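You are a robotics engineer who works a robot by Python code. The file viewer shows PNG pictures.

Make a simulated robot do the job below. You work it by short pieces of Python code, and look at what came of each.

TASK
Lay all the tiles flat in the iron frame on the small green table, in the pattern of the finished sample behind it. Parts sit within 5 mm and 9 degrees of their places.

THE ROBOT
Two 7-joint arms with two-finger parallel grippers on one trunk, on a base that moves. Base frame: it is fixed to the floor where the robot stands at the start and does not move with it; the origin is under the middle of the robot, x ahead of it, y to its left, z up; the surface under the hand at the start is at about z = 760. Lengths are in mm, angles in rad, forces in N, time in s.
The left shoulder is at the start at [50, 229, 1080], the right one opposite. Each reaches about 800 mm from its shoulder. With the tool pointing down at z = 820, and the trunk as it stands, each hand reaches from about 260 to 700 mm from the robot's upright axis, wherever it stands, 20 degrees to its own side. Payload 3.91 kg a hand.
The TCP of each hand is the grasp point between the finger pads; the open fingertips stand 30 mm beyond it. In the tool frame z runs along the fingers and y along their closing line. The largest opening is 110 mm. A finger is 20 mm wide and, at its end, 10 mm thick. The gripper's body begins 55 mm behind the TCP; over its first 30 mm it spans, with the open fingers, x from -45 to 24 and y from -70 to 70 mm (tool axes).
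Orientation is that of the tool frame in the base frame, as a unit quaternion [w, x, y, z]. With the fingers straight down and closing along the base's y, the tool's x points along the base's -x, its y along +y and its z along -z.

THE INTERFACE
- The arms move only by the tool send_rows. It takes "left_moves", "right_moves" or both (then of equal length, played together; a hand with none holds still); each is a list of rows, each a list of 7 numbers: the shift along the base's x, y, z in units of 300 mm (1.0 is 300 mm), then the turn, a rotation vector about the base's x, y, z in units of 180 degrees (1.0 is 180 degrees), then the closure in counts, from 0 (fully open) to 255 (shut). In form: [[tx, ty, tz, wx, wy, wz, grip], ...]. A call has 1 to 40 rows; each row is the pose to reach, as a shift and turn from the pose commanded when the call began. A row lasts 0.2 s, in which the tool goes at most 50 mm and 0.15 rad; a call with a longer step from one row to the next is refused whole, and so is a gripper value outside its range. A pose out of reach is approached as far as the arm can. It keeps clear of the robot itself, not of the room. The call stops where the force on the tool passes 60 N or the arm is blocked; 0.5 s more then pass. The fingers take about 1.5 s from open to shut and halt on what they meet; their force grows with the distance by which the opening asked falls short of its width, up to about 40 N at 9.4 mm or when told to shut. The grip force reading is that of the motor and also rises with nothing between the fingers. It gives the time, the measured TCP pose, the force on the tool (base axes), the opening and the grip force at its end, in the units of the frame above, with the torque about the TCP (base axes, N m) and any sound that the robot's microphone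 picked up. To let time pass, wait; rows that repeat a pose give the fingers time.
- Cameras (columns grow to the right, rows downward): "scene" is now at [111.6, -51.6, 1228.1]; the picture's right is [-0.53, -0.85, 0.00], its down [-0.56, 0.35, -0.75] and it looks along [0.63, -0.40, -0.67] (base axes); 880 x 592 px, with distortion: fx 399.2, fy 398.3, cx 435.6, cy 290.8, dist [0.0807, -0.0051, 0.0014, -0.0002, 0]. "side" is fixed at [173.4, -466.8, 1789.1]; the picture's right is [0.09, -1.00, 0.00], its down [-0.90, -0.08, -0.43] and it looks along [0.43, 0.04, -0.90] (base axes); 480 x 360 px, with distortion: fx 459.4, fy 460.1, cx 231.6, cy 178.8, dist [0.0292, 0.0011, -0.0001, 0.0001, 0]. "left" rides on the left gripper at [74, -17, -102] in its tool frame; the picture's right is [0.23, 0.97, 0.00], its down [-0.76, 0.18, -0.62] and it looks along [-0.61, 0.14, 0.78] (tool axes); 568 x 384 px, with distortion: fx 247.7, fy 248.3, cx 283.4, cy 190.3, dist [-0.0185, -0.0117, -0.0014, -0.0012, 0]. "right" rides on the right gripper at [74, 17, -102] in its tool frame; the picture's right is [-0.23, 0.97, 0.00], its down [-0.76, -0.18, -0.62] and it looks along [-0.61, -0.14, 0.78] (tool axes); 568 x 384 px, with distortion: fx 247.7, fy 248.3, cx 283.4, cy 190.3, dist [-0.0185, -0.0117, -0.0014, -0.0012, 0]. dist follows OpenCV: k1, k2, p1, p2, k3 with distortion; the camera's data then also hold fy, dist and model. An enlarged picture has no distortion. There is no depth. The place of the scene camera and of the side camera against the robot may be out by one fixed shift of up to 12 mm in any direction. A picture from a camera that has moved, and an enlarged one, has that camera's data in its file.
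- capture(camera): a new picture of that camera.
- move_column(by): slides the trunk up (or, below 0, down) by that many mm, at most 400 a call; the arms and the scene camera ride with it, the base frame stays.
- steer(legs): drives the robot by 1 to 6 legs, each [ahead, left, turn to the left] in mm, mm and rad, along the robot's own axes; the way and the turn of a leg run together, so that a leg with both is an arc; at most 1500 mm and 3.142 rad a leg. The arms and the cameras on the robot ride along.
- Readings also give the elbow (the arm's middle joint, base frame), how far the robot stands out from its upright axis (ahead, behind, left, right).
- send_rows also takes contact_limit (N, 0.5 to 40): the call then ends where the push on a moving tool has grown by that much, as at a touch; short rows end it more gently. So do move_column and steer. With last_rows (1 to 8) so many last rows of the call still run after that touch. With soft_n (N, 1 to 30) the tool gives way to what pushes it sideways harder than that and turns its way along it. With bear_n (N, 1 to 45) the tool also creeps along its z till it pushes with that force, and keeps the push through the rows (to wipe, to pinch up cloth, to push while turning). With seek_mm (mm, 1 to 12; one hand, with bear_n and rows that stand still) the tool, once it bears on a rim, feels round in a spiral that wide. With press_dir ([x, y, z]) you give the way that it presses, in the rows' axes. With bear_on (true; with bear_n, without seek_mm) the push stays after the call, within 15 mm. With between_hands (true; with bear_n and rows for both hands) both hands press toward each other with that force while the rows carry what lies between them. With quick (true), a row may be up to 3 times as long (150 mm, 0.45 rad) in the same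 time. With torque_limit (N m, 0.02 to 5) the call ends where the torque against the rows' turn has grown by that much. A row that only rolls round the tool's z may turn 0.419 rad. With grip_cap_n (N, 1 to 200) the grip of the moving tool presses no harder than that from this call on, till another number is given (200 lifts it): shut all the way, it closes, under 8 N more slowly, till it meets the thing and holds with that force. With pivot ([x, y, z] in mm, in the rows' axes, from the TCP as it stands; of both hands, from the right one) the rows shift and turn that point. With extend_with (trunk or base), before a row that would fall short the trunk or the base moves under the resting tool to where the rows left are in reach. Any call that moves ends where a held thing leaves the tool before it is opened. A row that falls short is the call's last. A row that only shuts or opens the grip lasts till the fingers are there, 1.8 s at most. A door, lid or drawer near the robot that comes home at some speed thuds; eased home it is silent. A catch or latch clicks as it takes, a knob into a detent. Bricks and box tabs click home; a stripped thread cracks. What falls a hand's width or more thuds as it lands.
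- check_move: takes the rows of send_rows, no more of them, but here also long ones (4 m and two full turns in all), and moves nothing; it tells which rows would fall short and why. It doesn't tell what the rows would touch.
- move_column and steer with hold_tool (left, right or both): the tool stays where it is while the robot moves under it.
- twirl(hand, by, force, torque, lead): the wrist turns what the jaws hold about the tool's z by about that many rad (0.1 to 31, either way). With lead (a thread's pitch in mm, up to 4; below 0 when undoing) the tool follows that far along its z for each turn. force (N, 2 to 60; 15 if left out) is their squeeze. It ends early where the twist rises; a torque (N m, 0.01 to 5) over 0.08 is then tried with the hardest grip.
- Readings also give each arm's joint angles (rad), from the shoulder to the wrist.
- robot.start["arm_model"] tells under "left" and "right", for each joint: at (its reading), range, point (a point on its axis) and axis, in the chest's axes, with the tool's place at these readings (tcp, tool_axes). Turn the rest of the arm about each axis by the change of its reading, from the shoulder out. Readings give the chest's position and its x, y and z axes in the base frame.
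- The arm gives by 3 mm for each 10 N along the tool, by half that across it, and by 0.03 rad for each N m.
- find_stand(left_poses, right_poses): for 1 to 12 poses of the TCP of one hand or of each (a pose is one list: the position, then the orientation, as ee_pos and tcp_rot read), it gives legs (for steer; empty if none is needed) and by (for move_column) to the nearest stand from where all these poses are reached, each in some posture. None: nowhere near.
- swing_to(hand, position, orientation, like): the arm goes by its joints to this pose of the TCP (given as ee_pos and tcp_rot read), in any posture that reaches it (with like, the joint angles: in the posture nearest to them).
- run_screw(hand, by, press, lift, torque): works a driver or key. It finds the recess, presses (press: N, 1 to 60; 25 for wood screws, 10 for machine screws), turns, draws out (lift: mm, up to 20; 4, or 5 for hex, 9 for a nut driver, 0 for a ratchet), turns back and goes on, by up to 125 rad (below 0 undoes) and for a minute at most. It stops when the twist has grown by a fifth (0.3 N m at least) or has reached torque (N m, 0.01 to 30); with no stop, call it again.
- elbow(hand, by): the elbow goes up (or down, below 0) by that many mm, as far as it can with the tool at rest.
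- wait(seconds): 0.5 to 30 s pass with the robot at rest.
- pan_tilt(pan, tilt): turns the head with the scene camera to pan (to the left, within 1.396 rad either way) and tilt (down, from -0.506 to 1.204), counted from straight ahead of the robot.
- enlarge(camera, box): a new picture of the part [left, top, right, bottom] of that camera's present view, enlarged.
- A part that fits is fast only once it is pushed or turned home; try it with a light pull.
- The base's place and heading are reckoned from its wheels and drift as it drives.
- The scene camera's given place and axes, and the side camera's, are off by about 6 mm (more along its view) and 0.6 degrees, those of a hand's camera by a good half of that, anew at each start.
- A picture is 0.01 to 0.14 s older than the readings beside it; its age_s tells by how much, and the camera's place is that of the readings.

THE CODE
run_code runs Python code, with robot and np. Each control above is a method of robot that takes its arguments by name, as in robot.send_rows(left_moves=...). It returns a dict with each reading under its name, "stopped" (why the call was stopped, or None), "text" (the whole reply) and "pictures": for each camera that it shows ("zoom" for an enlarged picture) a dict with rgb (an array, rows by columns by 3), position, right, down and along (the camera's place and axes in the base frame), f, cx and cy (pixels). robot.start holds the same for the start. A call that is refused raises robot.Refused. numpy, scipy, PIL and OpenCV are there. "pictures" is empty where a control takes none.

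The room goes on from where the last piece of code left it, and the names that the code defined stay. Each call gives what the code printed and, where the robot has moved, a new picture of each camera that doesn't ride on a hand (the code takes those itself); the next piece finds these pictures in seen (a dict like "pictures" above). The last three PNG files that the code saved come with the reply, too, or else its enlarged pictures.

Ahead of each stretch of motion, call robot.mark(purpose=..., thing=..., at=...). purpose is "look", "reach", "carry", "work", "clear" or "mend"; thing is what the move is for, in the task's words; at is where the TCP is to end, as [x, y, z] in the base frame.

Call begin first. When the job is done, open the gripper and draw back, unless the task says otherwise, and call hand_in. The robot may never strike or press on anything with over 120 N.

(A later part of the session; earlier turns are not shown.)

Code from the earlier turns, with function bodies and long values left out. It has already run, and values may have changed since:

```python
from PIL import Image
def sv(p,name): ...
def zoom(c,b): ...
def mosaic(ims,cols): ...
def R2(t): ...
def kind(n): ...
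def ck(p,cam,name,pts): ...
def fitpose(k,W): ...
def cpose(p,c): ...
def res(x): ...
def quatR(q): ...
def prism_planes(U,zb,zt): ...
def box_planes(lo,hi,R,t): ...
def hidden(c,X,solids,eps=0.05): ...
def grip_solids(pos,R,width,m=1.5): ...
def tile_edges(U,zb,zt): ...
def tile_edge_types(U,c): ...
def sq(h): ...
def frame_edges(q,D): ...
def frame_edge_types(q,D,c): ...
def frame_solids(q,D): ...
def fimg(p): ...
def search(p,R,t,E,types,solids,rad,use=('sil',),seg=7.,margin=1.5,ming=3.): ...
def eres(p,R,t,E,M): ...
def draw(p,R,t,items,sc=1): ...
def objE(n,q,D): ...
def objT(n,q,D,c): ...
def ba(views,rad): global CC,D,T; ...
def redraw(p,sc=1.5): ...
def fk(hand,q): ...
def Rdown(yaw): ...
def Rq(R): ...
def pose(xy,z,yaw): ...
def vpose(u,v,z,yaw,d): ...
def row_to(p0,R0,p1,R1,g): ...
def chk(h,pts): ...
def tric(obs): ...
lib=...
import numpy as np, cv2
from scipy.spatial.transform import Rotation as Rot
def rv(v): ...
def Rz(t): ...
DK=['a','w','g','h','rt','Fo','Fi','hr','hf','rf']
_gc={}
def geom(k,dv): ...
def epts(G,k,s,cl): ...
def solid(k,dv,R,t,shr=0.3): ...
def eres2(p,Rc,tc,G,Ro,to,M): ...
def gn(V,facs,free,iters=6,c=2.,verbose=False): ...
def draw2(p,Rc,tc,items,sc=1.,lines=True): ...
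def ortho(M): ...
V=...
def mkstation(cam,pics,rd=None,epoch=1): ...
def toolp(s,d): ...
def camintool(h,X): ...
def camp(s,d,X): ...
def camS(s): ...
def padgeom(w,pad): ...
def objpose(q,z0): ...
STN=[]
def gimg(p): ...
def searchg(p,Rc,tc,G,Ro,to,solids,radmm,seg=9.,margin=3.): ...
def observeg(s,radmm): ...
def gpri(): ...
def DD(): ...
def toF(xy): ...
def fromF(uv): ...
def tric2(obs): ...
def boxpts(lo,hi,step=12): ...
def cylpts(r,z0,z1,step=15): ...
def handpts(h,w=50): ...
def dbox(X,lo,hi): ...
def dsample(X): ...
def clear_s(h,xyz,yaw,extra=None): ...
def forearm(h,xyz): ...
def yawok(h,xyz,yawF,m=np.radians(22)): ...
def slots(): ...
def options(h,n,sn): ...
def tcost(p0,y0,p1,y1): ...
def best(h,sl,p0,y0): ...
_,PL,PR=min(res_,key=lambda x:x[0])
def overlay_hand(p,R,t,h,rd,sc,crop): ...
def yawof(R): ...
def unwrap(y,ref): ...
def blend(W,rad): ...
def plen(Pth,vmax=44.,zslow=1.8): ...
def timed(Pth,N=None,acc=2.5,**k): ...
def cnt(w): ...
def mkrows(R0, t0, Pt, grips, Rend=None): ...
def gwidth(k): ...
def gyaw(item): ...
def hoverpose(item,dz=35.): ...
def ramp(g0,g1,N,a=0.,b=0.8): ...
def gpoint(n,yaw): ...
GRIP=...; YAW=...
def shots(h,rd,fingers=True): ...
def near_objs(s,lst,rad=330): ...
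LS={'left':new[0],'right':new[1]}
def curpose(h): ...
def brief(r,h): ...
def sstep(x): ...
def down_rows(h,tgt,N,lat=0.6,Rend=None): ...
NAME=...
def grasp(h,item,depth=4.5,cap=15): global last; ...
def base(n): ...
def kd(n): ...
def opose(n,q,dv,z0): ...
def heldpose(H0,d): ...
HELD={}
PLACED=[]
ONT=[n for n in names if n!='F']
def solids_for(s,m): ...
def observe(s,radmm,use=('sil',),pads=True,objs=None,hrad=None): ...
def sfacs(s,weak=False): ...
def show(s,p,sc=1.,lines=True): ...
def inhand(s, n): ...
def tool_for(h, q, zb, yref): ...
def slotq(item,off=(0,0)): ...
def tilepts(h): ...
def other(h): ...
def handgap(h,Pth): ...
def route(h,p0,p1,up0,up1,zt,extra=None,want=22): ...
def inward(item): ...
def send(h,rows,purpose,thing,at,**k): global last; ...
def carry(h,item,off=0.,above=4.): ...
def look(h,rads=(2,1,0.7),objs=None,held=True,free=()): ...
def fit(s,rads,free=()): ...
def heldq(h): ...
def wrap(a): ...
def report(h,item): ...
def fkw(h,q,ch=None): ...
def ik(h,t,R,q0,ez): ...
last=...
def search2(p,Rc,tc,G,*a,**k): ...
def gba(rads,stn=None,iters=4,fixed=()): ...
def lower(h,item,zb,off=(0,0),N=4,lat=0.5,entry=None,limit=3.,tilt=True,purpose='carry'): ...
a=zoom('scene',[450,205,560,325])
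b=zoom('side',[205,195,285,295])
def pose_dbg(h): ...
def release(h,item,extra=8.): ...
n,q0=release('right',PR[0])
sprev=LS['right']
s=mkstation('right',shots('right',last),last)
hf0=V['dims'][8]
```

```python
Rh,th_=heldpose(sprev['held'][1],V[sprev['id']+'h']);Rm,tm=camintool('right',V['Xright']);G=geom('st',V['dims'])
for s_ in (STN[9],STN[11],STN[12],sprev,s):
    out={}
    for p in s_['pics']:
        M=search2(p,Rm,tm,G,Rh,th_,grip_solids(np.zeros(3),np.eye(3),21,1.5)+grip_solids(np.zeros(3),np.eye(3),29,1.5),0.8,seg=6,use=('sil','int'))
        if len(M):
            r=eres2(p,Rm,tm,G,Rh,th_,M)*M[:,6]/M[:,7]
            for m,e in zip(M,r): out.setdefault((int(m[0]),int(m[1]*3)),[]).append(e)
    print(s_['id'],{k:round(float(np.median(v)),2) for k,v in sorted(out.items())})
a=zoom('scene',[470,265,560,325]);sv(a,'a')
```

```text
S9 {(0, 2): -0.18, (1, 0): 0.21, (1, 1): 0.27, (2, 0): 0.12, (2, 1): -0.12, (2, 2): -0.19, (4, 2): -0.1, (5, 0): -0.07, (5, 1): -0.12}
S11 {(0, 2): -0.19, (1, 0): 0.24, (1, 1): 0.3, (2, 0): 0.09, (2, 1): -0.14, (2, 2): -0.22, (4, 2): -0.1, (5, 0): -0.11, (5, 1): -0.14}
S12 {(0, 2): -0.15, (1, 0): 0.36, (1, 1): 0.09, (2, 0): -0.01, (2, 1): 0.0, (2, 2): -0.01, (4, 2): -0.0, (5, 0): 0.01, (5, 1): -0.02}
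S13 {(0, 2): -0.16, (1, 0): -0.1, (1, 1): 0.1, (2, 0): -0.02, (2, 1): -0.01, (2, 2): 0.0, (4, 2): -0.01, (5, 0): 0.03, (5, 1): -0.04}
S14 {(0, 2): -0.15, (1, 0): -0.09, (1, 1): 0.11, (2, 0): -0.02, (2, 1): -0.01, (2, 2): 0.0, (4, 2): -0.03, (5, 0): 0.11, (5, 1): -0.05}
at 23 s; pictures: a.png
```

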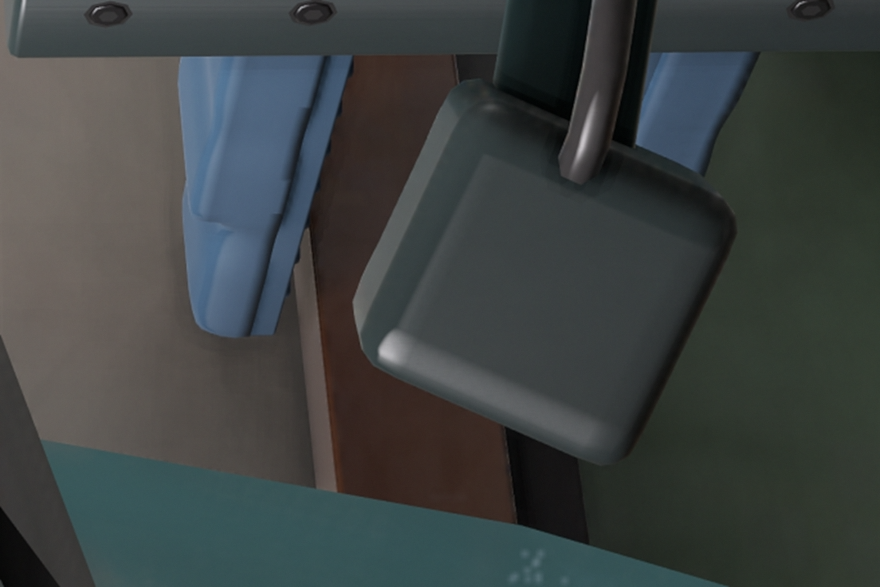

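```python
DK.append('hb');V['dims']=np.r_[V['dims'],V['dims'][8]];V['dims'][8]=11.4;V['PeRD']=q0.copy();V.pop('dz')
lib2=lib[lib.index('def geom'):lib.index('def epts')].replace("ring(I,d['hf'],-1,-1,d['rf'])","ring(I,d['hb'],-1,-1,d['rf'])");exec(lib2);_gc.clear()
DP=np.array([42.1,22,1.0,13.5,0.5,207.8,189.6,17.4,11.4,1.0,9.4]);DS=np.r_[2,2,1,1,.15,3,3,1,.1,.03,1]
def gpri():
    return [(lambda X:X/np.r_[4,4,4,.004,.004,.004],['Xleft'],False),(lambda X:X/np.r_[4,4,4,.004,.004,.004],['Xright'],False),
      (lambda p:(p-np.r_[0.3,10])/np.r_[0.4,0.3],['pad'],False),(lambda d:(d-DP)/DS,['dims'],False)]
s['nopad']=True
for s_ in STN[7:]:
    R,t=toolp(s_,V[s_['id']]);print(s_['id'],s_['cam'],t,'tilt',Rot.from_matrix(R@Rdown(yawof(R)).T).as_rotvec()[:2],'yaw',round(yawof(R),4),s_['rd'][s_['cam']+'_joint angles'])
def reach(h,item,dz=33.):
    R,t,y=curpose(h);p0=np.r_[t,y];p1=hoverpose(item,dz);sc,c,A,cd=route(h,p0,p1,10,2,max(p1[2]+2,p0[2]+22));gp=handgap(h,A[::6])
    print('route',cd,'sample gap',round(c),'hand gap',round(gp))
    if c<10 or gp<35: raise RuntimeError('too close')
    Pt=timed(A);g=cnt(gwidth(kind(item[0]))+12);rows=mkrows(R,t,Pt,ramp(GRIP[h],g,len(Pt),0.25,0.8))
    send(h,rows,'reach',NAME[item[0][0]],p1);GRIP[h]=g;YAW[h]=p1[3];return p1
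def look_tile(h,item):
    n=item[0];s=mkstation(h,shots(h,last),last);s['objs']=near_objs(s,ONT+['F'],260)+near_objs(s,PLACED,260);LS[h]=s;q0=V[n].copy()
    fit(s,(2,1));observe(s,0.7,pads=False)
    cv_,q=gn(V,sfacs(s)+[(lambda x:(x-q0)/np.r_[.3,.3,.01],[n],False)],[s['id'],n],iters=4)
    print('tile',n,q,'pts',sum(len(M) for p,nn,M in s['obs'] if nn==n),'shift',V[n]-q0);pose_dbg(h);return s
p1=reach('right',PR[1]);print(p1);s=look_tile('right',PR[1])
s2=look_tile('left',PL[0]);print(hoverpose(PL[0]))
Image.fromarray(mosaic([show(x,x['pics'][i]) for x in (s,s2) for i in (1,4)],2)).save('a.png')
```

```text
S7 left [ 832.744 -195.976  836.839] tilt [ 0.001 -0.006] yaw 1.4384 [1.518, 0.344, -1.688, 0.702, -1.501, 1.447, -1.182]
S8 right [ 454.455 -726.671  836.452] tilt [0.004 0.003] yaw -0.1445 [-0.604, 1.983, 0.232, 2.135, 1.663, -1.051, 0.689]
S9 right [ 453.309 -728.088  797.458] tilt [-0.001 -0.005] yaw -0.1496 [-0.754, 2.012, 0.243, 2.108, 1.578, -0.932, 0.742]
S10 right [ 476.916 -665.503  914.129] tilt [ 0.    -0.003] yaw -0.1694 [1.203, 1.218, -1.066, 2.182, 1.555, -1.768, 0.932]
S11 right [ 496.291 -467.326  823.691] tilt [-0.001 -0.003] yaw -0.1615 [1.183, 0.597, -1.391, 2.119, 1.272, -1.698, 1.468]
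S12 right [ 497.483 -468.505  808.718] tilt [-0.003 -0.009] yaw -0.1635 [1.155, 0.604, -1.412, 2.108, 1.227, -1.67, 1.456]
S13 right [ 496.142 -468.562  808.689] tilt [-0.003 -0.011] yaw -0.163 [1.155, 0.604, -1.412, 2.114, 1.223, -1.67, 1.461]
S14 right [ 496.22  -468.417  808.672] tilt [-0.003 -0.011] yaw -0.1637 [1.155, 0.604, -1.412, 2.114, 1.223, -1.67, 1.461]
route None sample gap 83 hand gap 278
t 26.4 stopped None pos [648.5, -781.3, 836.2] F [0.2, -0.6, 0.2] T [-0.05, 0.0, 0.03] w 38.1 ff 0.2 chest z 1082.5
[ 648.431 -780.853  835.649   -0.17 ]
fit S15 (119, 1.07, 0.08) [ 0.561 -0.149  0.188  0.     0.001  0.   ] sd [0.064 0.047 0.075] held None
tile eRC (122, 1.1, 0.02) pts 57 shift [-0.17 -0.03 -0.  ]
tool [ 648.794 -781.3    836.034] -0.1703 tilt [-0.005  0.004]
fit S16 (102, 1.17, 0.03) [-0.441  0.189  0.412 -0.001 -0.008  0.   ] sd [0.044 0.069 0.099] held None
tile eLB (102, 0.96, 0.0) pts 48 shift [ 0.41   0.462 -0.   ]
tool [ 832.645 -196.126  837.447] 1.4357 tilt [ 0.001 -0.01 ]
[ 832.262 -197.042  837.649    1.436]
at 26 s; pictures: scene, side, a.png
```

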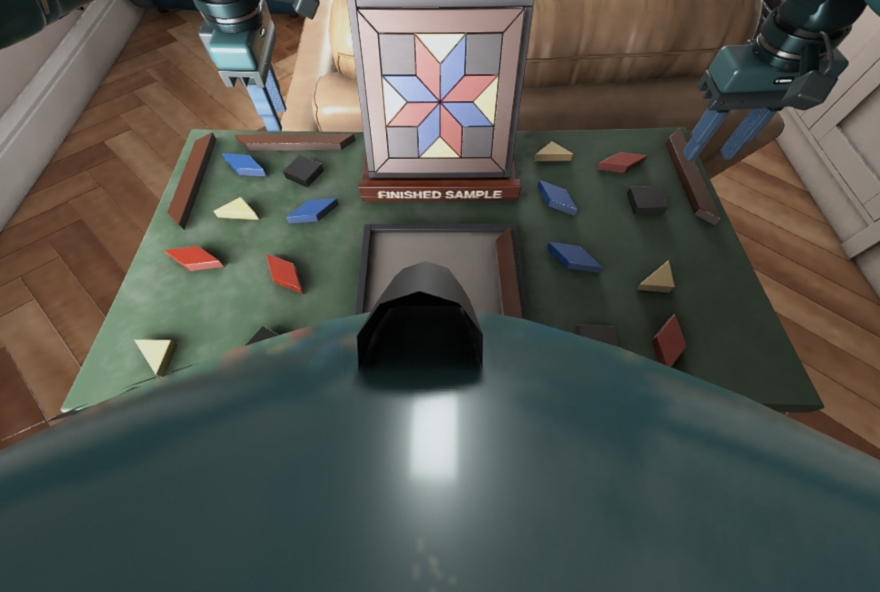

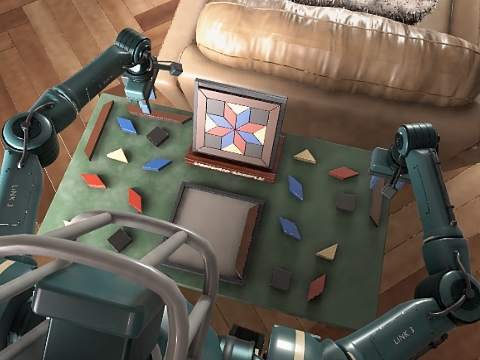

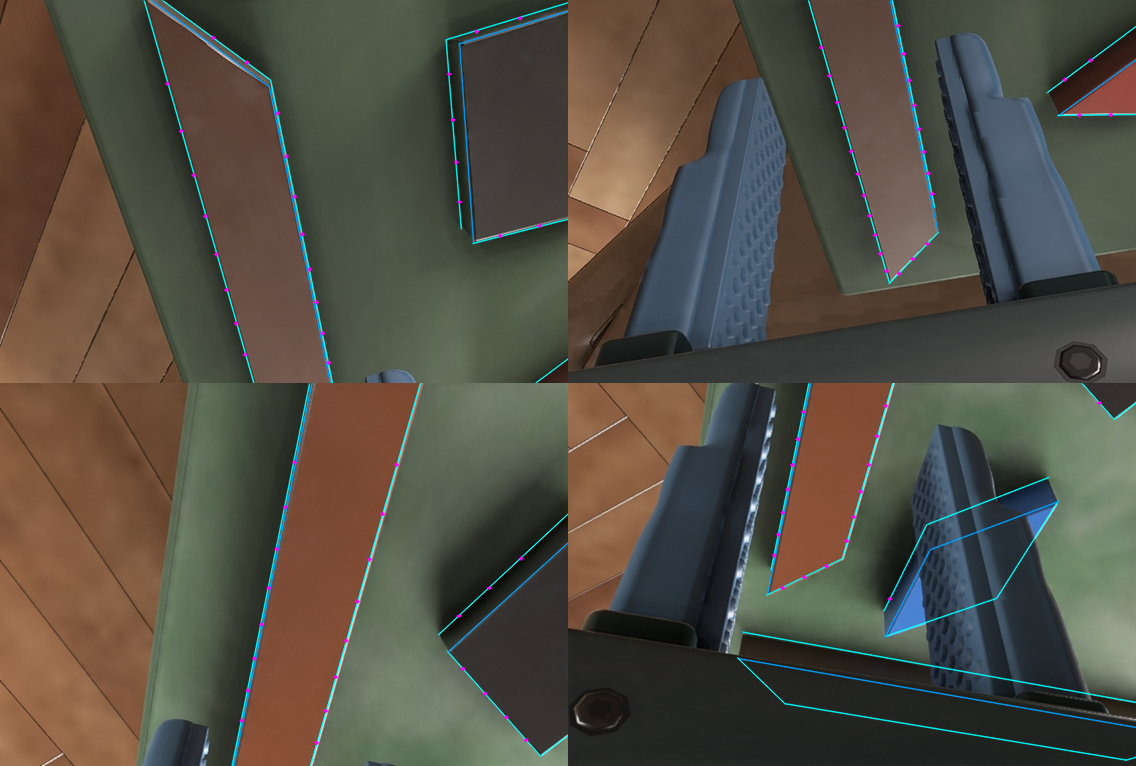

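```python
def resid(s):
    out={}
    for p,n,M in s['obs']:
        r=eres2(p,*camS(s),geom(kd(n),V['dims']),*opose(n,V[n],V['dims'],V['z0']),M)*M[:,6]/M[:,7]
        for m,e in zip(M,r): out.setdefault(n,{}).setdefault(int(m[0]),[]).append(e)
    print(s['id'],s['cam'],V[s['id']])
    for n in out: print('   ',n,{k:(round(float(np.median(v)),2),len(v)) for k,v in sorted(out[n].items())})
for s_ in (STN[7],STN[16],STN[15],STN[8]): resid(s_)
print(V['dims'],[(p['f'],p['cx'],p['cy']) for p in STN[7]['pics'][:6]],[(p['f'],p['cx'],p['cy']) for p in STN[16]['pics'][:6]])
print(last['text'])
```

```text
S7 left [ 0.083  0.034  0.968  0.001 -0.005 -0.001]
    eLB {0: (-0.11, 23), 3: (-0.03, 3), 6: (0.46, 22)}
    bL1 {7: (0.14, 1)}
    sL1 {0: (0.06, 8), 1: (0.28, 5), 2: (0.13, 4), 7: (0.29, 5)}
    tL1 {1: (-0.2, 6), 3: (-0.13, 4), 5: (-0.02, 4)}
    bL2 {2: (-0.11, 4), 3: (0.01, 4), 4: (0.04, 4), 5: (0.05, 5)}
    rL1 {1: (0.04, 3), 6: (-0.06, 4), 7: (-0.18, 1)}
    rL2 {0: (0.01, 2), 7: (-0.04, 3)}
S16 left [-0.138 -0.093  0.767 -0.    -0.008 -0.   ]
    eLB {0: (0.11, 23), 3: (-0.09, 3), 6: (0.12, 22)}
    bL1 {7: (-0.01, 1)}
    sL1 {0: (-0.01, 8), 1: (0.33, 5), 2: (0.04, 4), 7: (0.12, 5)}
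    tL1 {1: (-0.12, 6), 3: (-0.26, 4), 5: (-0.1, 4)}
    bL2 {2: (-0.03, 4), 3: (-0.08, 4), 4: (-0.04, 4), 5: (0.03, 5)}
S15 right [ 0.474 -0.199  0.254  0.     0.002 -0.   ]
    tR1 {0: (-0.03, 3), 4: (0.0, 12), 5: (-0.14, 4)}
    rR1 {2: (0.0, 6), 3: (-0.05, 4), 4: (-0.16, 8), 5: (0.03, 6)}
    bR1 {6: (-0.02, 2), 7: (0.09, 2)}
    sR1 {0: (0.15, 4), 3: (0.17, 5), 5: (0.27, 5), 6: (0.1, 4)}
    eRC {2: (-0.13, 30), 3: (-0.05, 3), 4: (-0.18, 22), 5: (-0.04, 2)}
S8 right [-0.364 -0.941 -0.184 -0.    -0.     0.   ]
    bR2 {0: (-0.01, 4), 3: (-0.03, 4), 5: (-0.07, 8), 6: (-0.01, 4)}
    tR2 {1: (0.02, 9), 3: (0.01, 9), 5: (0.04, 8)}
    rR2 {2: (0.02, 4), 3: (-0.02, 1), 5: (-0.03, 8)}
    eRD {2: (-0.06, 30), 3: (-0.03, 3), 4: (-0.19, 23), 5: (0.03, 2)}
    sR2 {1: (-0.02, 4), 4: (0.11, 1)}
[ 42.136  21.975   0.904  13.661   0.587 207.804 189.323  17.526  11.4     0.997   9.449] [(583.1, 740.8, 495.7), (651.7, 281.3, 509.6), (567.7, -171.6, 491.6), (621.5, 752.2, 174.4), (664.7, 281.7, 175.6), (611.6, -184.9, 174.5)] [(583.1, 740.8, 495.7), (651.7, 281.3, 509.6), (567.7, -171.6, 491.6), (621.5, 752.2, 174.4), (664.7, 281.7, 175.6), (611.6, -184.9, 174.5)]
clock: 26.4
left_ee_pos: [832.8, -195.7, 836.7]
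left_tcp_rot: [0.001, -0.658, 0.753, 0.0]
left_ft_force: [0.4, -0.5, 1.1]
left_wrist_torque: [-0.02, 0.01, 0.03]
left_gripper_width: 33.0
left_finger_force: 0.0
left_joint angles: [1.529, 0.344, -1.73, 0.703, -1.466, 1.428, -1.183]
left_elbow: [564.5, -66.1, 1068.1]
right_ee_pos: [648.5, -781.3, 836.2]
right_tcp_rot: [-0.001, 0.085, 0.996, -0.003]
right_ft_force: [0.2, -0.6, 0.2]
right_wrist_torque: [-0.05, 0.0, 0.03]
right_gripper_width: 38.1
right_finger_force: 0.2
right_joint angles: [1.279, 0.86, -1.258, 1.213, 1.36, -1.59, 0.325]
right_elbow: [352.6, -805.0, 1024.9]
right joints allow a turn about the tool's z of: [2.618, -3.316]
trunk travel left (down, up): [-300.0, 203.0]
robot x, y, heading: [166.7, -316.9, -0.163]
stands out: [691.0, 295.0, 377.0, 517.0]
chest position: [169.9, -318.9, 1082.5]
chest axes: [[0.9863, -0.1648, 0.0], [0.1648, 0.9863, 0.0], [0.0, 0.0, 1.0]]
head pan, tilt: [0.002, 1.052]
at 26 s; pictures: none, as the robot has not moved
```

```python
def reach(h,item,dz=33.):
    R,t,y=curpose(h);p0=np.r_[t,y];p1=hoverpose(item,dz);sc,c,A,cd=route(h,p0,p1,10,2,max(p1[2]+2,p0[2]+22));gp=handgap(h,A[::6])
    print('route',cd,'sample gap',round(c),'hand gap',round(gp))
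    if c<10 or gp<35: raise RuntimeError('too close')
    Pt=timed(A);g=cnt(gwidth(kind(item[0]))+12)
    if abs(g-GRIP[h])<9: g=GRIP[h] if GRIP[h]<=cnt(gwidth(kind(item[0]))+9) else GRIP[h]-9
    gr=np.where(Pt[:,2]>p0[2]+14,g,GRIP[h]);gr[np.argmax(Pt[:,2]>p0[2]+14):]=g;rows=mkrows(R,t,Pt,gr)
    send(h,rows,'reach',NAME[item[0][0]],p1);GRIP[h]=g;YAW[h]=p1[3];return p1
def after_grasp(h,item,tg):
    n=item[0];s=mkstation(h,shots(h,last),last);s['objs']=[o for o in near_objs(s,ONT+['F'],260)+near_objs(s,PLACED,260) if o!=n];LS[h]=s;s['nopad']=True
    fit(s,(2,1));inhand(s,n);R,t,y=curpose(h);print('grasp error',np.r_[t,y]-tg)
    if abs(last[h+'_gripper_width']-gwidth(kind(n)))>1.5: raise RuntimeError('width %s vs %s'%(last[h+'_gripper_width'],gwidth(kind(n))))
    return s
SL=slots()
tg=grasp('left',PL[0]);s=after_grasp('left',PL[0],tg)
Re,p1=carry('left',PL[0],off=1.5);print(last['left_joint angles'])
s=look('left');report('left',PL[0]);pose_dbg('left');resid(s)
Image.fromarray(mosaic([show(s,p) for p in s['pics'][:6]],3)).save('a.png')
```

```text
target [ 832.262 -197.042  798.149    1.436]
t 29.5 stopped None pos [831.8, -196.4, 796.1] F [0.3, 0.0, 1.0] T [-0.02, 0.01, 0.06] w 20.9 ff 12.4 chest z 1082.5
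fit S17 (44, 0.56, 0.11) [ 1.412  0.43   0.32  -0.    -0.002 -0.   ] sd [0.06  0.08  0.168] held None
in hand (64, 0.73, 0.06) t [12.582 -0.27  37.831] depth 5.83 moved [ 0.779 -0.114  0.003] tilt [-0.002 -0.002]
grasp error [ 0.677  0.399 -1.301 -0.002]
route (120, 0.85, 0.5) sample gap 16 hand gap 339
t 33.7 stopped None pos [519.3, -306.6, 825.4] F [0.8, -0.4, -0.7] T [0.02, 0.01, 0.03] w 20.8 ff 11.8 chest z 1080.9
[1.58, 0.515, -1.808, 2.098, -1.682, 1.36, 1.588]
fit S18 (109, 0.83, 0.06) [-0.547 -0.43   1.162  0.005 -0.001 -0.001] sd [0.056 0.055 0.044] held [-0.014  0.05  -0.251  0.01   0.003  0.003]
held vs slot (u,v,deg) [-0.59  -3.66  -0.145] over floor 18.32 lean [-0.004 -0.011]
tool [ 518.628 -306.773  826.3  ] 2.9699 tilt [-0.001  0.001]
S18 left [-0.547 -0.43   1.162  0.005 -0.001 -0.001]
    rL2 {0: (0.01, 1), 1: (0.07, 4), 6: (-0.08, 3)}
    sL2 {0: (0.31, 4), 1: (-0.54, 1), 6: (0.01, 4), 7: (0.14, 5)}
    F {1: (-0.22, 4), 9: (-0.2, 3), 14: (-0.34, 4)}
    PeRD {2: (0.02, 18), 4: (-0.05, 21), 5: (0.22, 4)}
at 34 s; pictures: scene, side, a.png
```

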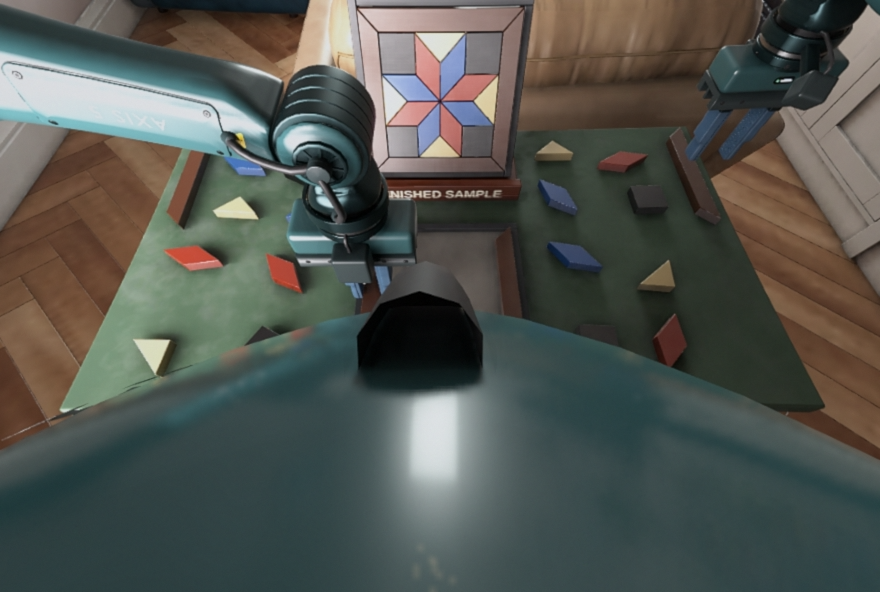

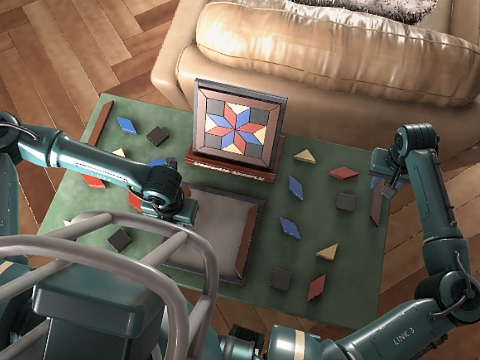

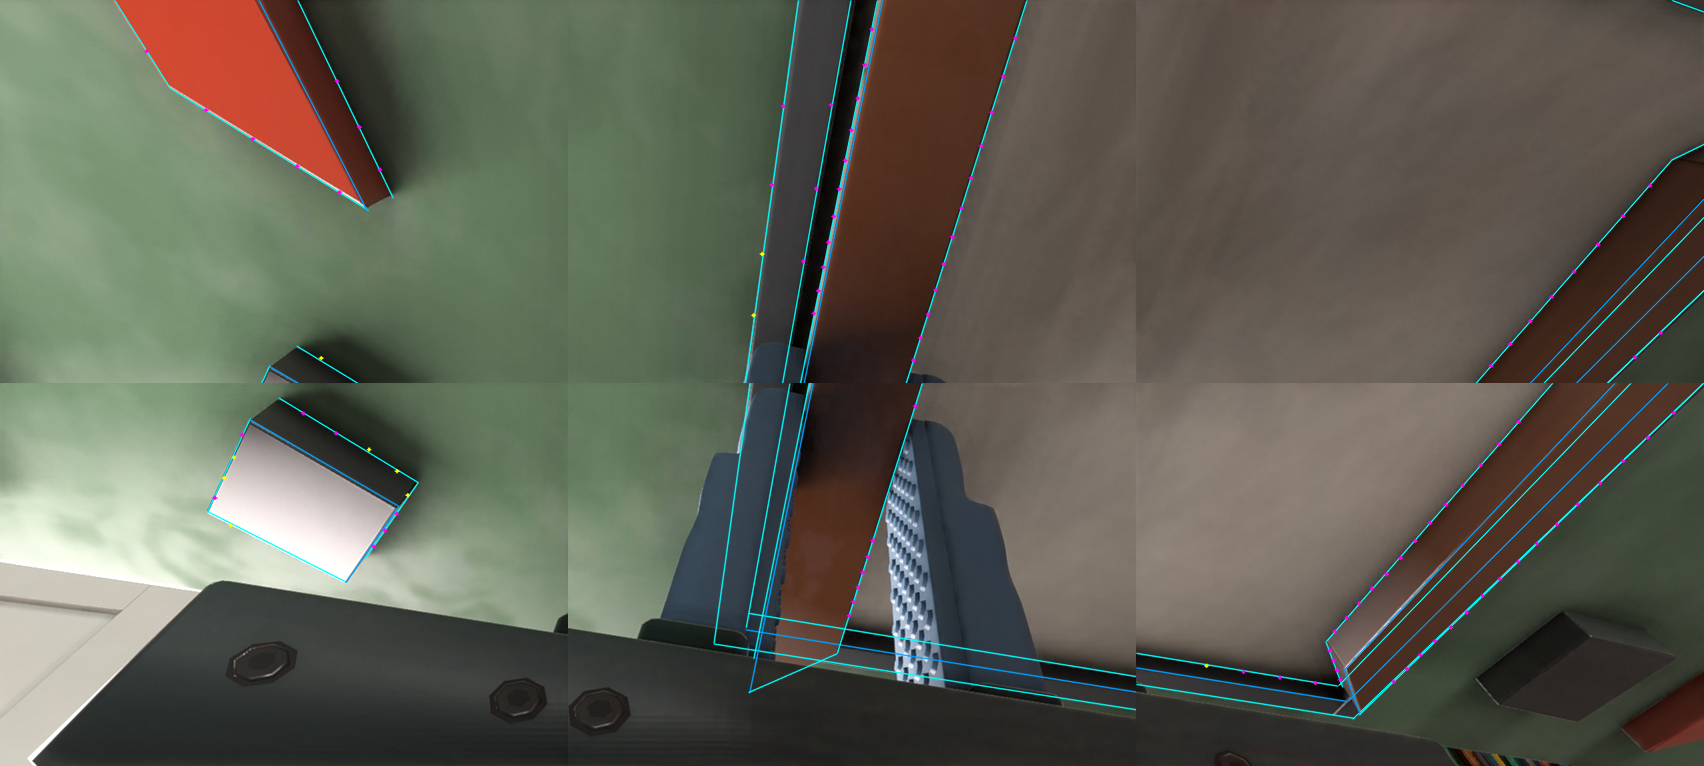

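```python
GST={'eRD':STN[9],'eLB':STN[17]}
def refresh():
    H={}
    for n,s in GST.items():
        R,t=toolp(s,V[s['id']]);Ro,to=opose('G'+n,V['G'+n],V['dims'],V['z0']);H[n]=(R.T@Ro,R.T@(to-t))
    for s in STN:
        if s.get('held'):
            n,H0=s['held'];Rh,th_=heldpose(H0,V[s['id']+'h']);s['held']=(n,H[n]);V[s['id']+'h']=np.r_[th_-H[n][1],Rot.from_matrix(Rh@H[n][0].T).as_rotvec()]
    for h in HELD: HELD[h]=(HELD[h][0],H[HELD[h][0]])
_sf=sfacs
def sfacs(s,weak=False):
    keep=[]
    for p,M in s['pobs']:
        if s['w']<60:
            gz=(M[:,0]>=4) if s['cam']=='right' else (M[:,0]<4);M=M[~gz|(M[:,0]%4==3)]
        if len(M): M=M.copy();M[:,6]=0.15*M[:,7];keep.append((p,M))
    s2=dict(s);s2['pobs']=keep;return _sf(s2,weak)
for s_ in STN[7:]:
    if not s_.get('held') and s_['w']>30: s_['nopad']=False
for k in range(2):
    cv_=gba((1.,0.7));refresh()
for s_ in STN[5:]: print(s_['id'],s_['cam'],V[s_['id']],V.get(s_['id']+'h',''))
SL=slots();print(HELD['left'][1][1]);report('left',PL[0]);resid(LS['left'])
def placed_err():
    for it in PL+PR:
        n='P'+it[0]
        if n in PLACED:
            qs=slotq(it);print(n,it[1],np.round(np.r_[(V[n][:2]-qs[:2])@R2(V['F'][2]),np.degrees(wrap(V[n][2]-qs[2]))],2),end=' | ')
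    print()
placed_err()
```

```text
(3641, 0.49, 0.02) {'a': 42.18, 'w': 21.97, 'g': 0.94, 'h': 13.78, 'rt': 0.63, 'Fo': 208.23, 'Fi': 189.39, 'hr': 17.53, 'hf': 11.13, 'rf': 0.99, 'hb': 9.72} [758.671] [0.758 9.992]
(3689, 0.5, 0.02) {'a': 42.21, 'w': 21.98, 'g': 0.97, 'h': 13.77, 'rt': 0.6, 'Fo': 208.32, 'Fi': 189.45, 'hr': 17.53, 'hf': 11.08, 'rf': 0.99, 'hb': 9.72} [758.638] [ 0.799 10.036]
Xleft [-3.599  2.395  3.088 -0.005 -0.006 -0.004]
Xright [ 5.061 -1.528  0.498  0.003  0.006  0.006]
F [ 517.898 -387.738   -0.166]
sd [0.027 0.022 0.023 0.075 0.072 0.111 0.101 0.058 0.082 0.03  0.059] [0.148 0.145 0.   ]
(3672, 0.52, 0.02) {'a': 42.22, 'w': 21.97, 'g': 0.98, 'h': 13.79, 'rt': 0.6, 'Fo': 208.42, 'Fi': 189.49, 'hr': 17.53, 'hf': 10.98, 'rf': 0.99, 'hb': 9.74} [758.485] [ 0.783 10.034]
(3703, 0.52, 0.02) {'a': 42.24, 'w': 21.97, 'g': 1.0, 'h': 13.81, 'rt': 0.6, 'Fo': 208.5, 'Fi': 189.52, 'hr': 17.53, 'hf': 10.89, 'rf': 0.99, 'hb': 9.76} [758.329] [ 0.751 10.03 ]
Xleft [-3.647  2.348  3.287 -0.005 -0.006 -0.005]
Xright [ 4.967 -1.515  0.749  0.003  0.006  0.006]
F [ 517.912 -387.679   -0.166]
sd [0.027 0.022 0.023 0.075 0.072 0.111 0.101 0.058 0.081 0.03  0.059] [0.148 0.145 0.   ]
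S5 left [-0.17  -0.42   0.12   0.003  0.001 -0.001] 
S6 right [ 0.503  0.257  0.144  0.002 -0.001  0.002] 
S7 left [ 0.223  0.348  0.757  0.001 -0.003 -0.001] 
S8 right [-0.51  -1.359 -0.344  0.    -0.001  0.001] 
S9 right [-0.258  0.121 -0.363  0.001 -0.002  0.001] 
S10 right [-0.344 -0.094 -0.565  0.    -0.001  0.   ] [ 0.     0.351 -0.263  0.001  0.001 -0.003]
S11 right [-0.43  -0.329 -0.856  0.     0.     0.001] [-0.074  0.169 -0.463 -0.007  0.003  0.001]
S12 right [-0.822  0.46  -0.342 -0.     0.    -0.001] [-0.024  0.215 -0.461 -0.007  0.005 -0.002]
S13 right [ 0.236  0.352 -0.407 -0.001  0.001 -0.001] [-0.019  0.223 -0.476 -0.008  0.005 -0.002]
S14 right [ 0.318  0.266 -0.248 -0.     0.002 -0.001] 
S15 right [ 0.808 -0.596  0.06   0.001  0.001  0.001] 
S16 left [-0.233  0.468  0.115 -0.001 -0.005 -0.   ] 
S17 left [ 1.495  0.726  0.579 -0.    -0.004 -0.   ] 
S18 left [-0.805 -0.188  0.605  0.002 -0.001 -0.002] [-0.34  -0.035 -0.636  0.016  0.004  0.003]
[13.691 -0.236 38.211]
held vs slot (u,v,deg) [ 0.401 -3.715 -0.147] over floor 18.94 lean [-0.007 -0.016]
S18 left [-0.805 -0.188  0.605  0.002 -0.001 -0.002]
    rL2 {0: (-0.02, 1), 1: (0.04, 4), 6: (-0.05, 3)}
    sL2 {0: (0.22, 4), 1: (-0.45, 1), 6: (0.07, 4), 7: (0.11, 5)}
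    F {1: (0.03, 4), 13: (0.1, 3), 14: (-0.07, 4)}
    PeRD {2: (-0.01, 18), 4: (-0.04, 21), 5: (0.06, 4)}
PeRD e_right [-0.1   0.07  0.06] |
at 34 s; pictures: none, as the robot has not moved
```

```python
SB=0.09
def gn(V,facs,free,iters=6,c=2.,verbose=False):
    ix={};n=0
    for k in free: ix[k]=slice(n,n+len(V[k]));n+=len(V[k])
    for it in range(iters):
        Hh=np.zeros((n,n));b=np.zeros(n);allr=[]
        for f,vs,rob in facs:
            args=[V[k] for k in vs];r=f(*args);J=[];cols=[]
            for a,k in enumerate(vs):
                if k not in ix: continue
                for j in range(len(V[k])):
                    x=V[k].copy();x[j]+=1e-5;aa=list(args);aa[a]=x;J.append((f(*aa)-r)/1e-5);cols.append(ix[k].start+j)
            cc=c*(1+3*0.4**it) if it<iters-1 else c
            w=1/(1+(r/cc)**2) if rob else np.ones(len(r))
            if rob: allr.append(r)
            if not J: continue
            J=np.array(J).T;Hl=J.T@(w[:,None]*J);bl=J.T@(w*r)
            if rob and f.__defaults__ is not None:
                M=f.__defaults__[-1];B=(M[:,0:1]==np.unique(M[:,0])[None])*(M[:,7]/M[:,6]*SB)[:,None]
                K=J.T@(w[:,None]*B);s_=1/(1+(w[:,None]*B*B).sum(0));Hl-=(K*s_)@K.T;bl-=(K*s_)@(B.T@(w*r))
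            Hh[np.ix_(cols,cols)]+=Hl;b[cols]+=bl
        dx=-np.linalg.solve(Hh+1e-9*np.eye(n),b)
        for k in free: V[k]=V[k]+dx[ix[k]]
    Cv=np.linalg.inv(Hh+1e-9*np.eye(n));allr=np.concatenate(allr) if allr else np.zeros(1)
    return {k:Cv[ix[k],ix[k]] for k in free},(len(allr),round(float(np.median(np.abs(allr))),2),round(float((np.abs(allr)>3).mean()),2))
_sf2=sfacs
def sfacs(s,weak=False):
    fs=_sf2(s,weak)
    if s.get('held'):
        fs.append((lambda d:d[2:5]/np.r_[.05,.0015,.0015],[s['id']+'h'],False))
    if s['id'] in GSTID:
        n=GSTID[s['id']]
        if 'G'+n in s['objs']:
            def f(d,g,q):
                R,t=toolp(s,d);return np.array([R[:2,0]@(g[:2]-q[:2])/0.15])
            fs.append((f,[s['id'],'G'+n,n],False))
    return fs
GSTID={s_['id']:n for n,s_ in GST.items()};DP[8]=11.35;DS[8]=0.02
for k in range(3):
    cv_=gba((0.7,));refresh()
for s_ in STN[5:]: print(s_['id'],s_['cam'],V[s_['id']],V.get(s_['id']+'h',''))
SL=slots();print(HELD['left'][1][1]);report('left',PL[0]);resid(LS['left']);placed_err()
```

```text
(3690, 0.56, 0.02) {'a': 42.17, 'w': 21.94, 'g': 0.98, 'h': 13.8, 'rt': 0.63, 'Fo': 208.21, 'Fi': 189.15, 'hr': 17.55, 'hf': 11.34, 'rf': 0.99, 'hb': 9.84} [758.315] [0.635 9.964]
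Xleft [-3.735  2.282  3.66  -0.005 -0.006 -0.004]
Xright [ 4.778 -1.502  0.983  0.003  0.006  0.006]
F [ 518.037 -387.807   -0.167]
sd [0.033 0.032 0.033 0.105 0.099 0.134 0.122 0.088 0.02  0.03  0.088] [0.159 0.151 0.001]
(3690, 0.56, 0.02) {'a': 42.18, 'w': 21.95, 'g': 0.98, 'h': 13.82, 'rt': 0.65, 'Fo': 208.21, 'Fi': 189.16, 'hr': 17.56, 'hf': 11.34, 'rf': 0.99, 'hb': 9.84} [758.091] [0.578 9.964]
Xleft [-3.819  2.266  3.811 -0.005 -0.006 -0.004]
Xright [ 4.694 -1.541  1.221  0.003  0.006  0.006]
F [ 518.076 -387.827   -0.166]
sd [0.033 0.032 0.033 0.104 0.099 0.134 0.122 0.088 0.02  0.03  0.088] [0.159 0.151 0.001]
(3697, 0.56, 0.02) {'a': 42.19, 'w': 21.96, 'g': 0.97, 'h': 13.83, 'rt': 0.67, 'Fo': 208.22, 'Fi': 189.16, 'hr': 17.57, 'hf': 11.34, 'rf': 0.99, 'hb': 9.86} [757.933] [0.536 9.958]
Xleft [-3.893  2.241  3.937 -0.005 -0.005 -0.004]
Xright [ 4.625 -1.562  1.366  0.003  0.006  0.006]
F [ 518.112 -387.837   -0.166]
sd [0.033 0.032 0.033 0.104 0.099 0.134 0.122 0.088 0.02  0.03  0.088] [0.159 0.151 0.001]
S5 left [-0.186 -0.419  0.027  0.002  0.001 -0.001] 
S6 right [ 0.623  0.638  0.208  0.002 -0.001  0.001] 
S7 left [ 0.076  0.047  0.442  0.    -0.002 -0.   ] 
S8 right [-0.362 -1.043 -0.354  0.    -0.001  0.001] 
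S9 right [-0.332  0.338  0.049  0.001 -0.001  0.001] 
S10 right [-0.198  0.118 -0.42   0.    -0.     0.   ] [ 0.026  0.353 -0.161 -0.     0.    -0.004]
S11 right [-0.333 -0.314 -0.783  0.     0.001  0.001] [-0.188  0.073 -0.168 -0.    -0.     0.002]
S12 right [-0.82   0.402 -0.259 -0.     0.    -0.001] [-0.026  0.111 -0.171 -0.001  0.    -0.003]
S13 right [ 0.201  0.285 -0.333 -0.001  0.001 -0.001] [-0.02   0.114 -0.172 -0.001  0.    -0.003]
S14 right [ 0.281  0.174 -0.225 -0.001  0.001 -0.001] 
S15 right [ 0.573 -0.26   0.278  0.     0.001  0.001] 
S16 left [-0.299  0.082 -0.305 -0.    -0.003  0.   ] 
S17 left [ 1.173  0.392  0.261 -0.    -0.002  0.   ] 
S18 left [-0.408 -0.434  0.804  0.001 -0.001 -0.001] [ 0.059  0.196 -0.159  0.     0.     0.002]
[12.917 -0.362 38.291]
held vs slot (u,v,deg) [ 0.184 -3.718 -0.162] over floor 18.53 lean [-0.002 -0.001]
S18 left [-0.408 -0.434  0.804  0.001 -0.001 -0.001]
    rL2 {0: (0.05, 1), 1: (0.08, 4), 6: (-0.1, 3)}
    sL2 {0: (0.19, 4), 1: (-0.31, 1), 6: (-0.06, 4), 7: (0.01, 5)}
    F {1: (-0.01, 4), 9: (-0.29, 3), 14: (-0.15, 4)}
    PeRD {2: (0.02, 18), 4: (-0.08, 21), 5: (0.14, 4)}
PeRD e_right [ 0.06 -0.01  0.12] |
at 34 s; pictures: none, as the robot has not moved
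```

```python
def gba(rads,stn=None,iters=4,fixed=()):
    stn=stn or STN
    for rad in rads:
        for s in stn: observe(s,rad)
        fs=gpri()+[f for s in stn for f in sfacs(s) if s['id']+'h' not in f[1]];used=sorted({k for f in fs for k in f[1]}-{'X0'}-set(fixed))
        for k in used:
            if k not in ('dims','z0') and len(V[k])==3: fs.append((lambda x,x0=V[k].copy():(x-x0)/np.r_[3,3,.05],[k],False))
        cv_,q=gn(V,fs,used,iters=iters)
        print(q,dict(zip(DK,np.round(V['dims'],2).tolist())),V['z0'],V['pad'])
    for k in ['Xleft','Xright','F']: print(k,V[k])
    refresh()
    for s in stn:
        if s.get('held'):
            V[s['id']+'h'][2:5]=0;observe(s,0.7);gn(V,[f for f in sfacs(s) if s['id']+'h' in f[1]],[s['id']+'h'],iters=4)
    return cv_
cv_=gba((0.8,0.7,0.7))
for s_ in STN[5:]: print(s_['id'],s_['cam'],V[s_['id']],V.get(s_['id']+'h',''))
SL=slots();print(HELD['left'][1][1]);report('left',PL[0]);placed_err()
R,t=toolp(STN[13],V['S13']);print('first strip over floor at the touch',(t+R@heldpose(STN[13]['held'][1],V['S13h'])[1])[2]-V['z0'][0]-DD()['hf'])
```

```text
(3489, 0.55, 0.02) {'a': 42.17, 'w': 21.9, 'g': 1.01, 'h': 13.72, 'rt': 0.56, 'Fo': 208.09, 'Fi': 189.06, 'hr': 17.51, 'hf': 11.34, 'rf': 0.99, 'hb': 9.79} [758.977] [0.758 9.959]
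(3483, 0.55, 0.02) {'a': 42.17, 'w': 21.89, 'g': 1.01, 'h': 13.71, 'rt': 0.54, 'Fo': 208.06, 'Fi': 189.02, 'hr': 17.52, 'hf': 11.34, 'rf': 0.99, 'hb': 9.8} [759.093] [0.787 9.963]
(3480, 0.55, 0.02) {'a': 42.17, 'w': 21.88, 'g': 1.01, 'h': 13.7, 'rt': 0.54, 'Fo': 208.05, 'Fi': 188.99, 'hr': 17.52, 'hf': 11.34, 'rf': 0.99, 'hb': 9.81} [759.135] [0.799 9.97 ]
Xleft [-3.517  2.311  3.066 -0.005 -0.006 -0.003]
Xright [ 5.034 -1.449  0.333  0.003  0.006  0.007]
F [ 517.935 -387.859   -0.167]
S5 left [-0.076 -0.622  0.039  0.001  0.001 -0.001] 
S6 right [ 0.629  0.83   0.073  0.002 -0.001  0.001] 
S7 left [-0.068  0.019  0.492  0.    -0.001 -0.   ] 
S8 right [-0.342 -0.904 -0.365  0.    -0.001  0.   ] 
S9 right [-0.27   0.492  0.03   0.001 -0.001  0.   ] 
S10 right [-0.128  0.165 -0.46   0.    -0.    -0.   ] [ 0.069  0.295 -0.001 -0.     0.    -0.005]
S11 right [-0.092 -0.404 -0.773  0.     0.     0.001] [-0.173  0.002 -0.005 -0.     0.     0.002]
S12 right [-0.575  0.314 -0.235 -0.001 -0.    -0.001] [ 0.123  0.018 -0.001 -0.    -0.    -0.004]
S13 right [ 0.449  0.197 -0.307 -0.001  0.001 -0.001] [ 0.186 -0.011  0.003  0.    -0.    -0.004]
S14 right [ 0.53   0.077 -0.203 -0.001  0.001 -0.001] 
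S15 right [ 0.38  -0.227  0.231  0.     0.001  0.   ] 
S16 left [-0.435  0.053 -0.264 -0.    -0.002  0.   ] 
S17 left [ 0.969  0.435  0.239  0.    -0.001  0.001] 
S18 left [-0.955 -0.413  0.912  0.001 -0.001 -0.001] [-0.002  0.235 -0.01   0.001  0.     0.002]
[13.461 -0.365 37.064]
held vs slot (u,v,deg) [ 0.205 -3.746 -0.122] over floor 18.51 lean [-0.002 -0.002]
PeRD e_right [0.06 0.04 0.14] | 
first strip over floor at the touch -0.1771641377621016
at 34 s; pictures: none, as the robot has not moved
```

```python
pose_dbg('left')
tg=lower('left',PL[0],2.0,off=inward(PL[0])*1.2,N=4,lat=0.6)
s=look('left',rads=(1.5,0.8,0.6));report('left',PL[0]);pose_dbg('left');print(last['left_joint angles'])
Image.fromarray(mosaic([show(s,s['pics'][i]) for i in (1,4)],2)).save('a.png')
```

```text
tool [ 518.22  -306.756  826.05 ] 2.9698 tilt [-0.004  0.001]
step [  0.293   2.547 -16.484   0.002]
t 34.8 stopped None pos [518.5, -302.6, 810.3] F [-0.2, -0.2, -0.9] T [-0.02, 0.0, 0.05] w 20.8 ff 12.3 chest z 1080.9
fit S19 (85, 1.6, 0.15) [ 0.09  -0.849 -0.362  0.002 -0.001 -0.002] sd [0.102 0.096 0.073] held [-0.004  0.339 -0.014  0.001  0.     0.001]
held vs slot (u,v,deg) [ 0.148 -0.705 -0.129] over floor 2.24 lean [-0.    -0.002]
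tool [ 518.764 -303.653  809.804] 2.9696 tilt [-0.004  0.003]
[1.548, 0.52, -1.833, 2.089, -1.724, 1.337, 1.583]
at 35 s; pictures: scene, side, a.png
```

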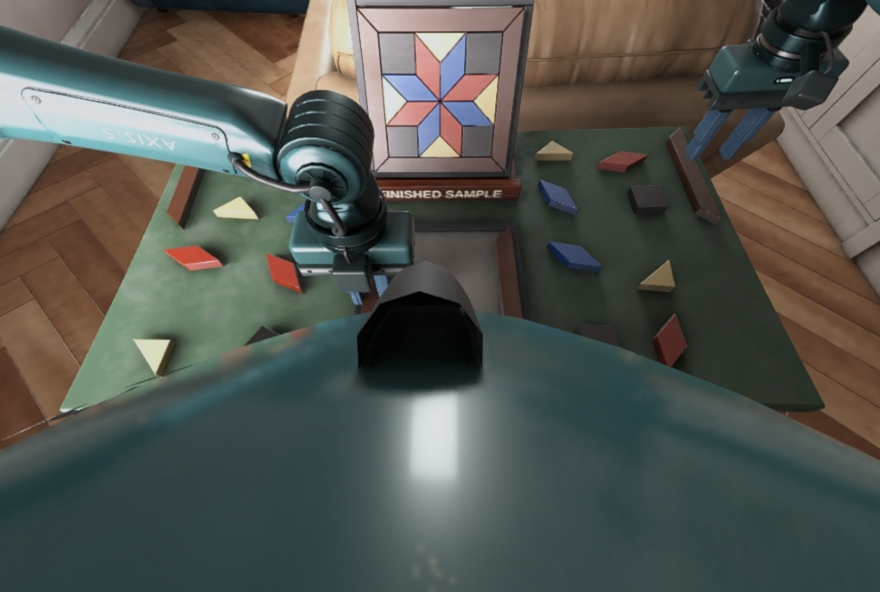

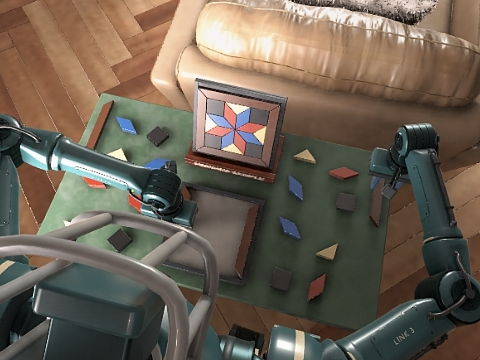

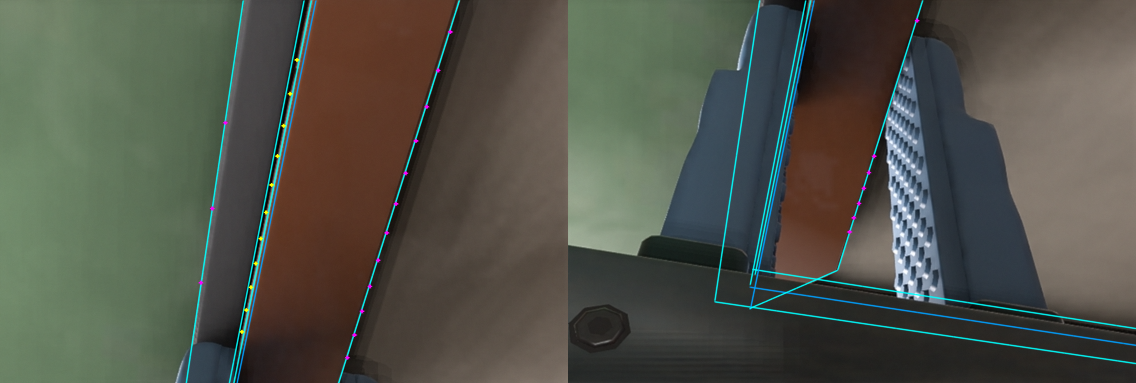

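```python
tg=lower('left',PL[0],0.3,N=2,lat=1.0,tilt=False)
s=look('left',rads=(1.5,0.8,0.6));e,z=report('left',PL[0]);pose_dbg('left');resid(s)
p=zoom('left',[245,20,340,84]);p2=zoom('left',[215,170,310,234]);Image.fromarray(mosaic([p['rgb'],p2['rgb'],show(s,p),show(s,p2)],2)).save('a.png')
if np.abs(e[:2]).max()<0.6 and z<1.5:
    n,q0=release('left',PL[0])
```

```text
step [-0.034  0.691 -1.941  0.002]
t 36.2 stopped None pos [519.5, -302.7, 807.6] F [-0.2, -1.0, 0.7] T [-0.03, -0.02, 0.0] w 20.8 ff 11.8 chest z 1080.9
fit S20 (84, 1.12, 0.17) [-0.433 -0.576  0.422  0.     0.001 -0.002] sd [0.153 0.111 0.076] held [-0.002  0.371 -0.012  0.001  0.     0.001]
held vs slot (u,v,deg) [-0.267 -0.533 -0.085] over floor 0.67 lean [-0.     0.004]
tool [ 518.416 -303.169  808.232] 2.9699 tilt [-0.01   0.004]
S20 left [-0.433 -0.576  0.422  0.     0.001 -0.002]
    rL2 {0: (-0.13, 1), 1: (0.02, 4), 6: (0.14, 3)}
    sL2 {0: (0.07, 3), 6: (-0.01, 2), 7: (-0.22, 4)}
    F {1: (-0.0, 3)}
    PeRD {2: (0.01, 11), 4: (-0.01, 19)}
t 36.8 stopped None pos [519.1, -302.3, 808.8] F [-0.3, 0.1, 0.0] T [0.0, -0.01, -0.04] w 28.9 ff 0.1 chest z 1080.9
at 37 s; pictures: scene, side, a.png
```

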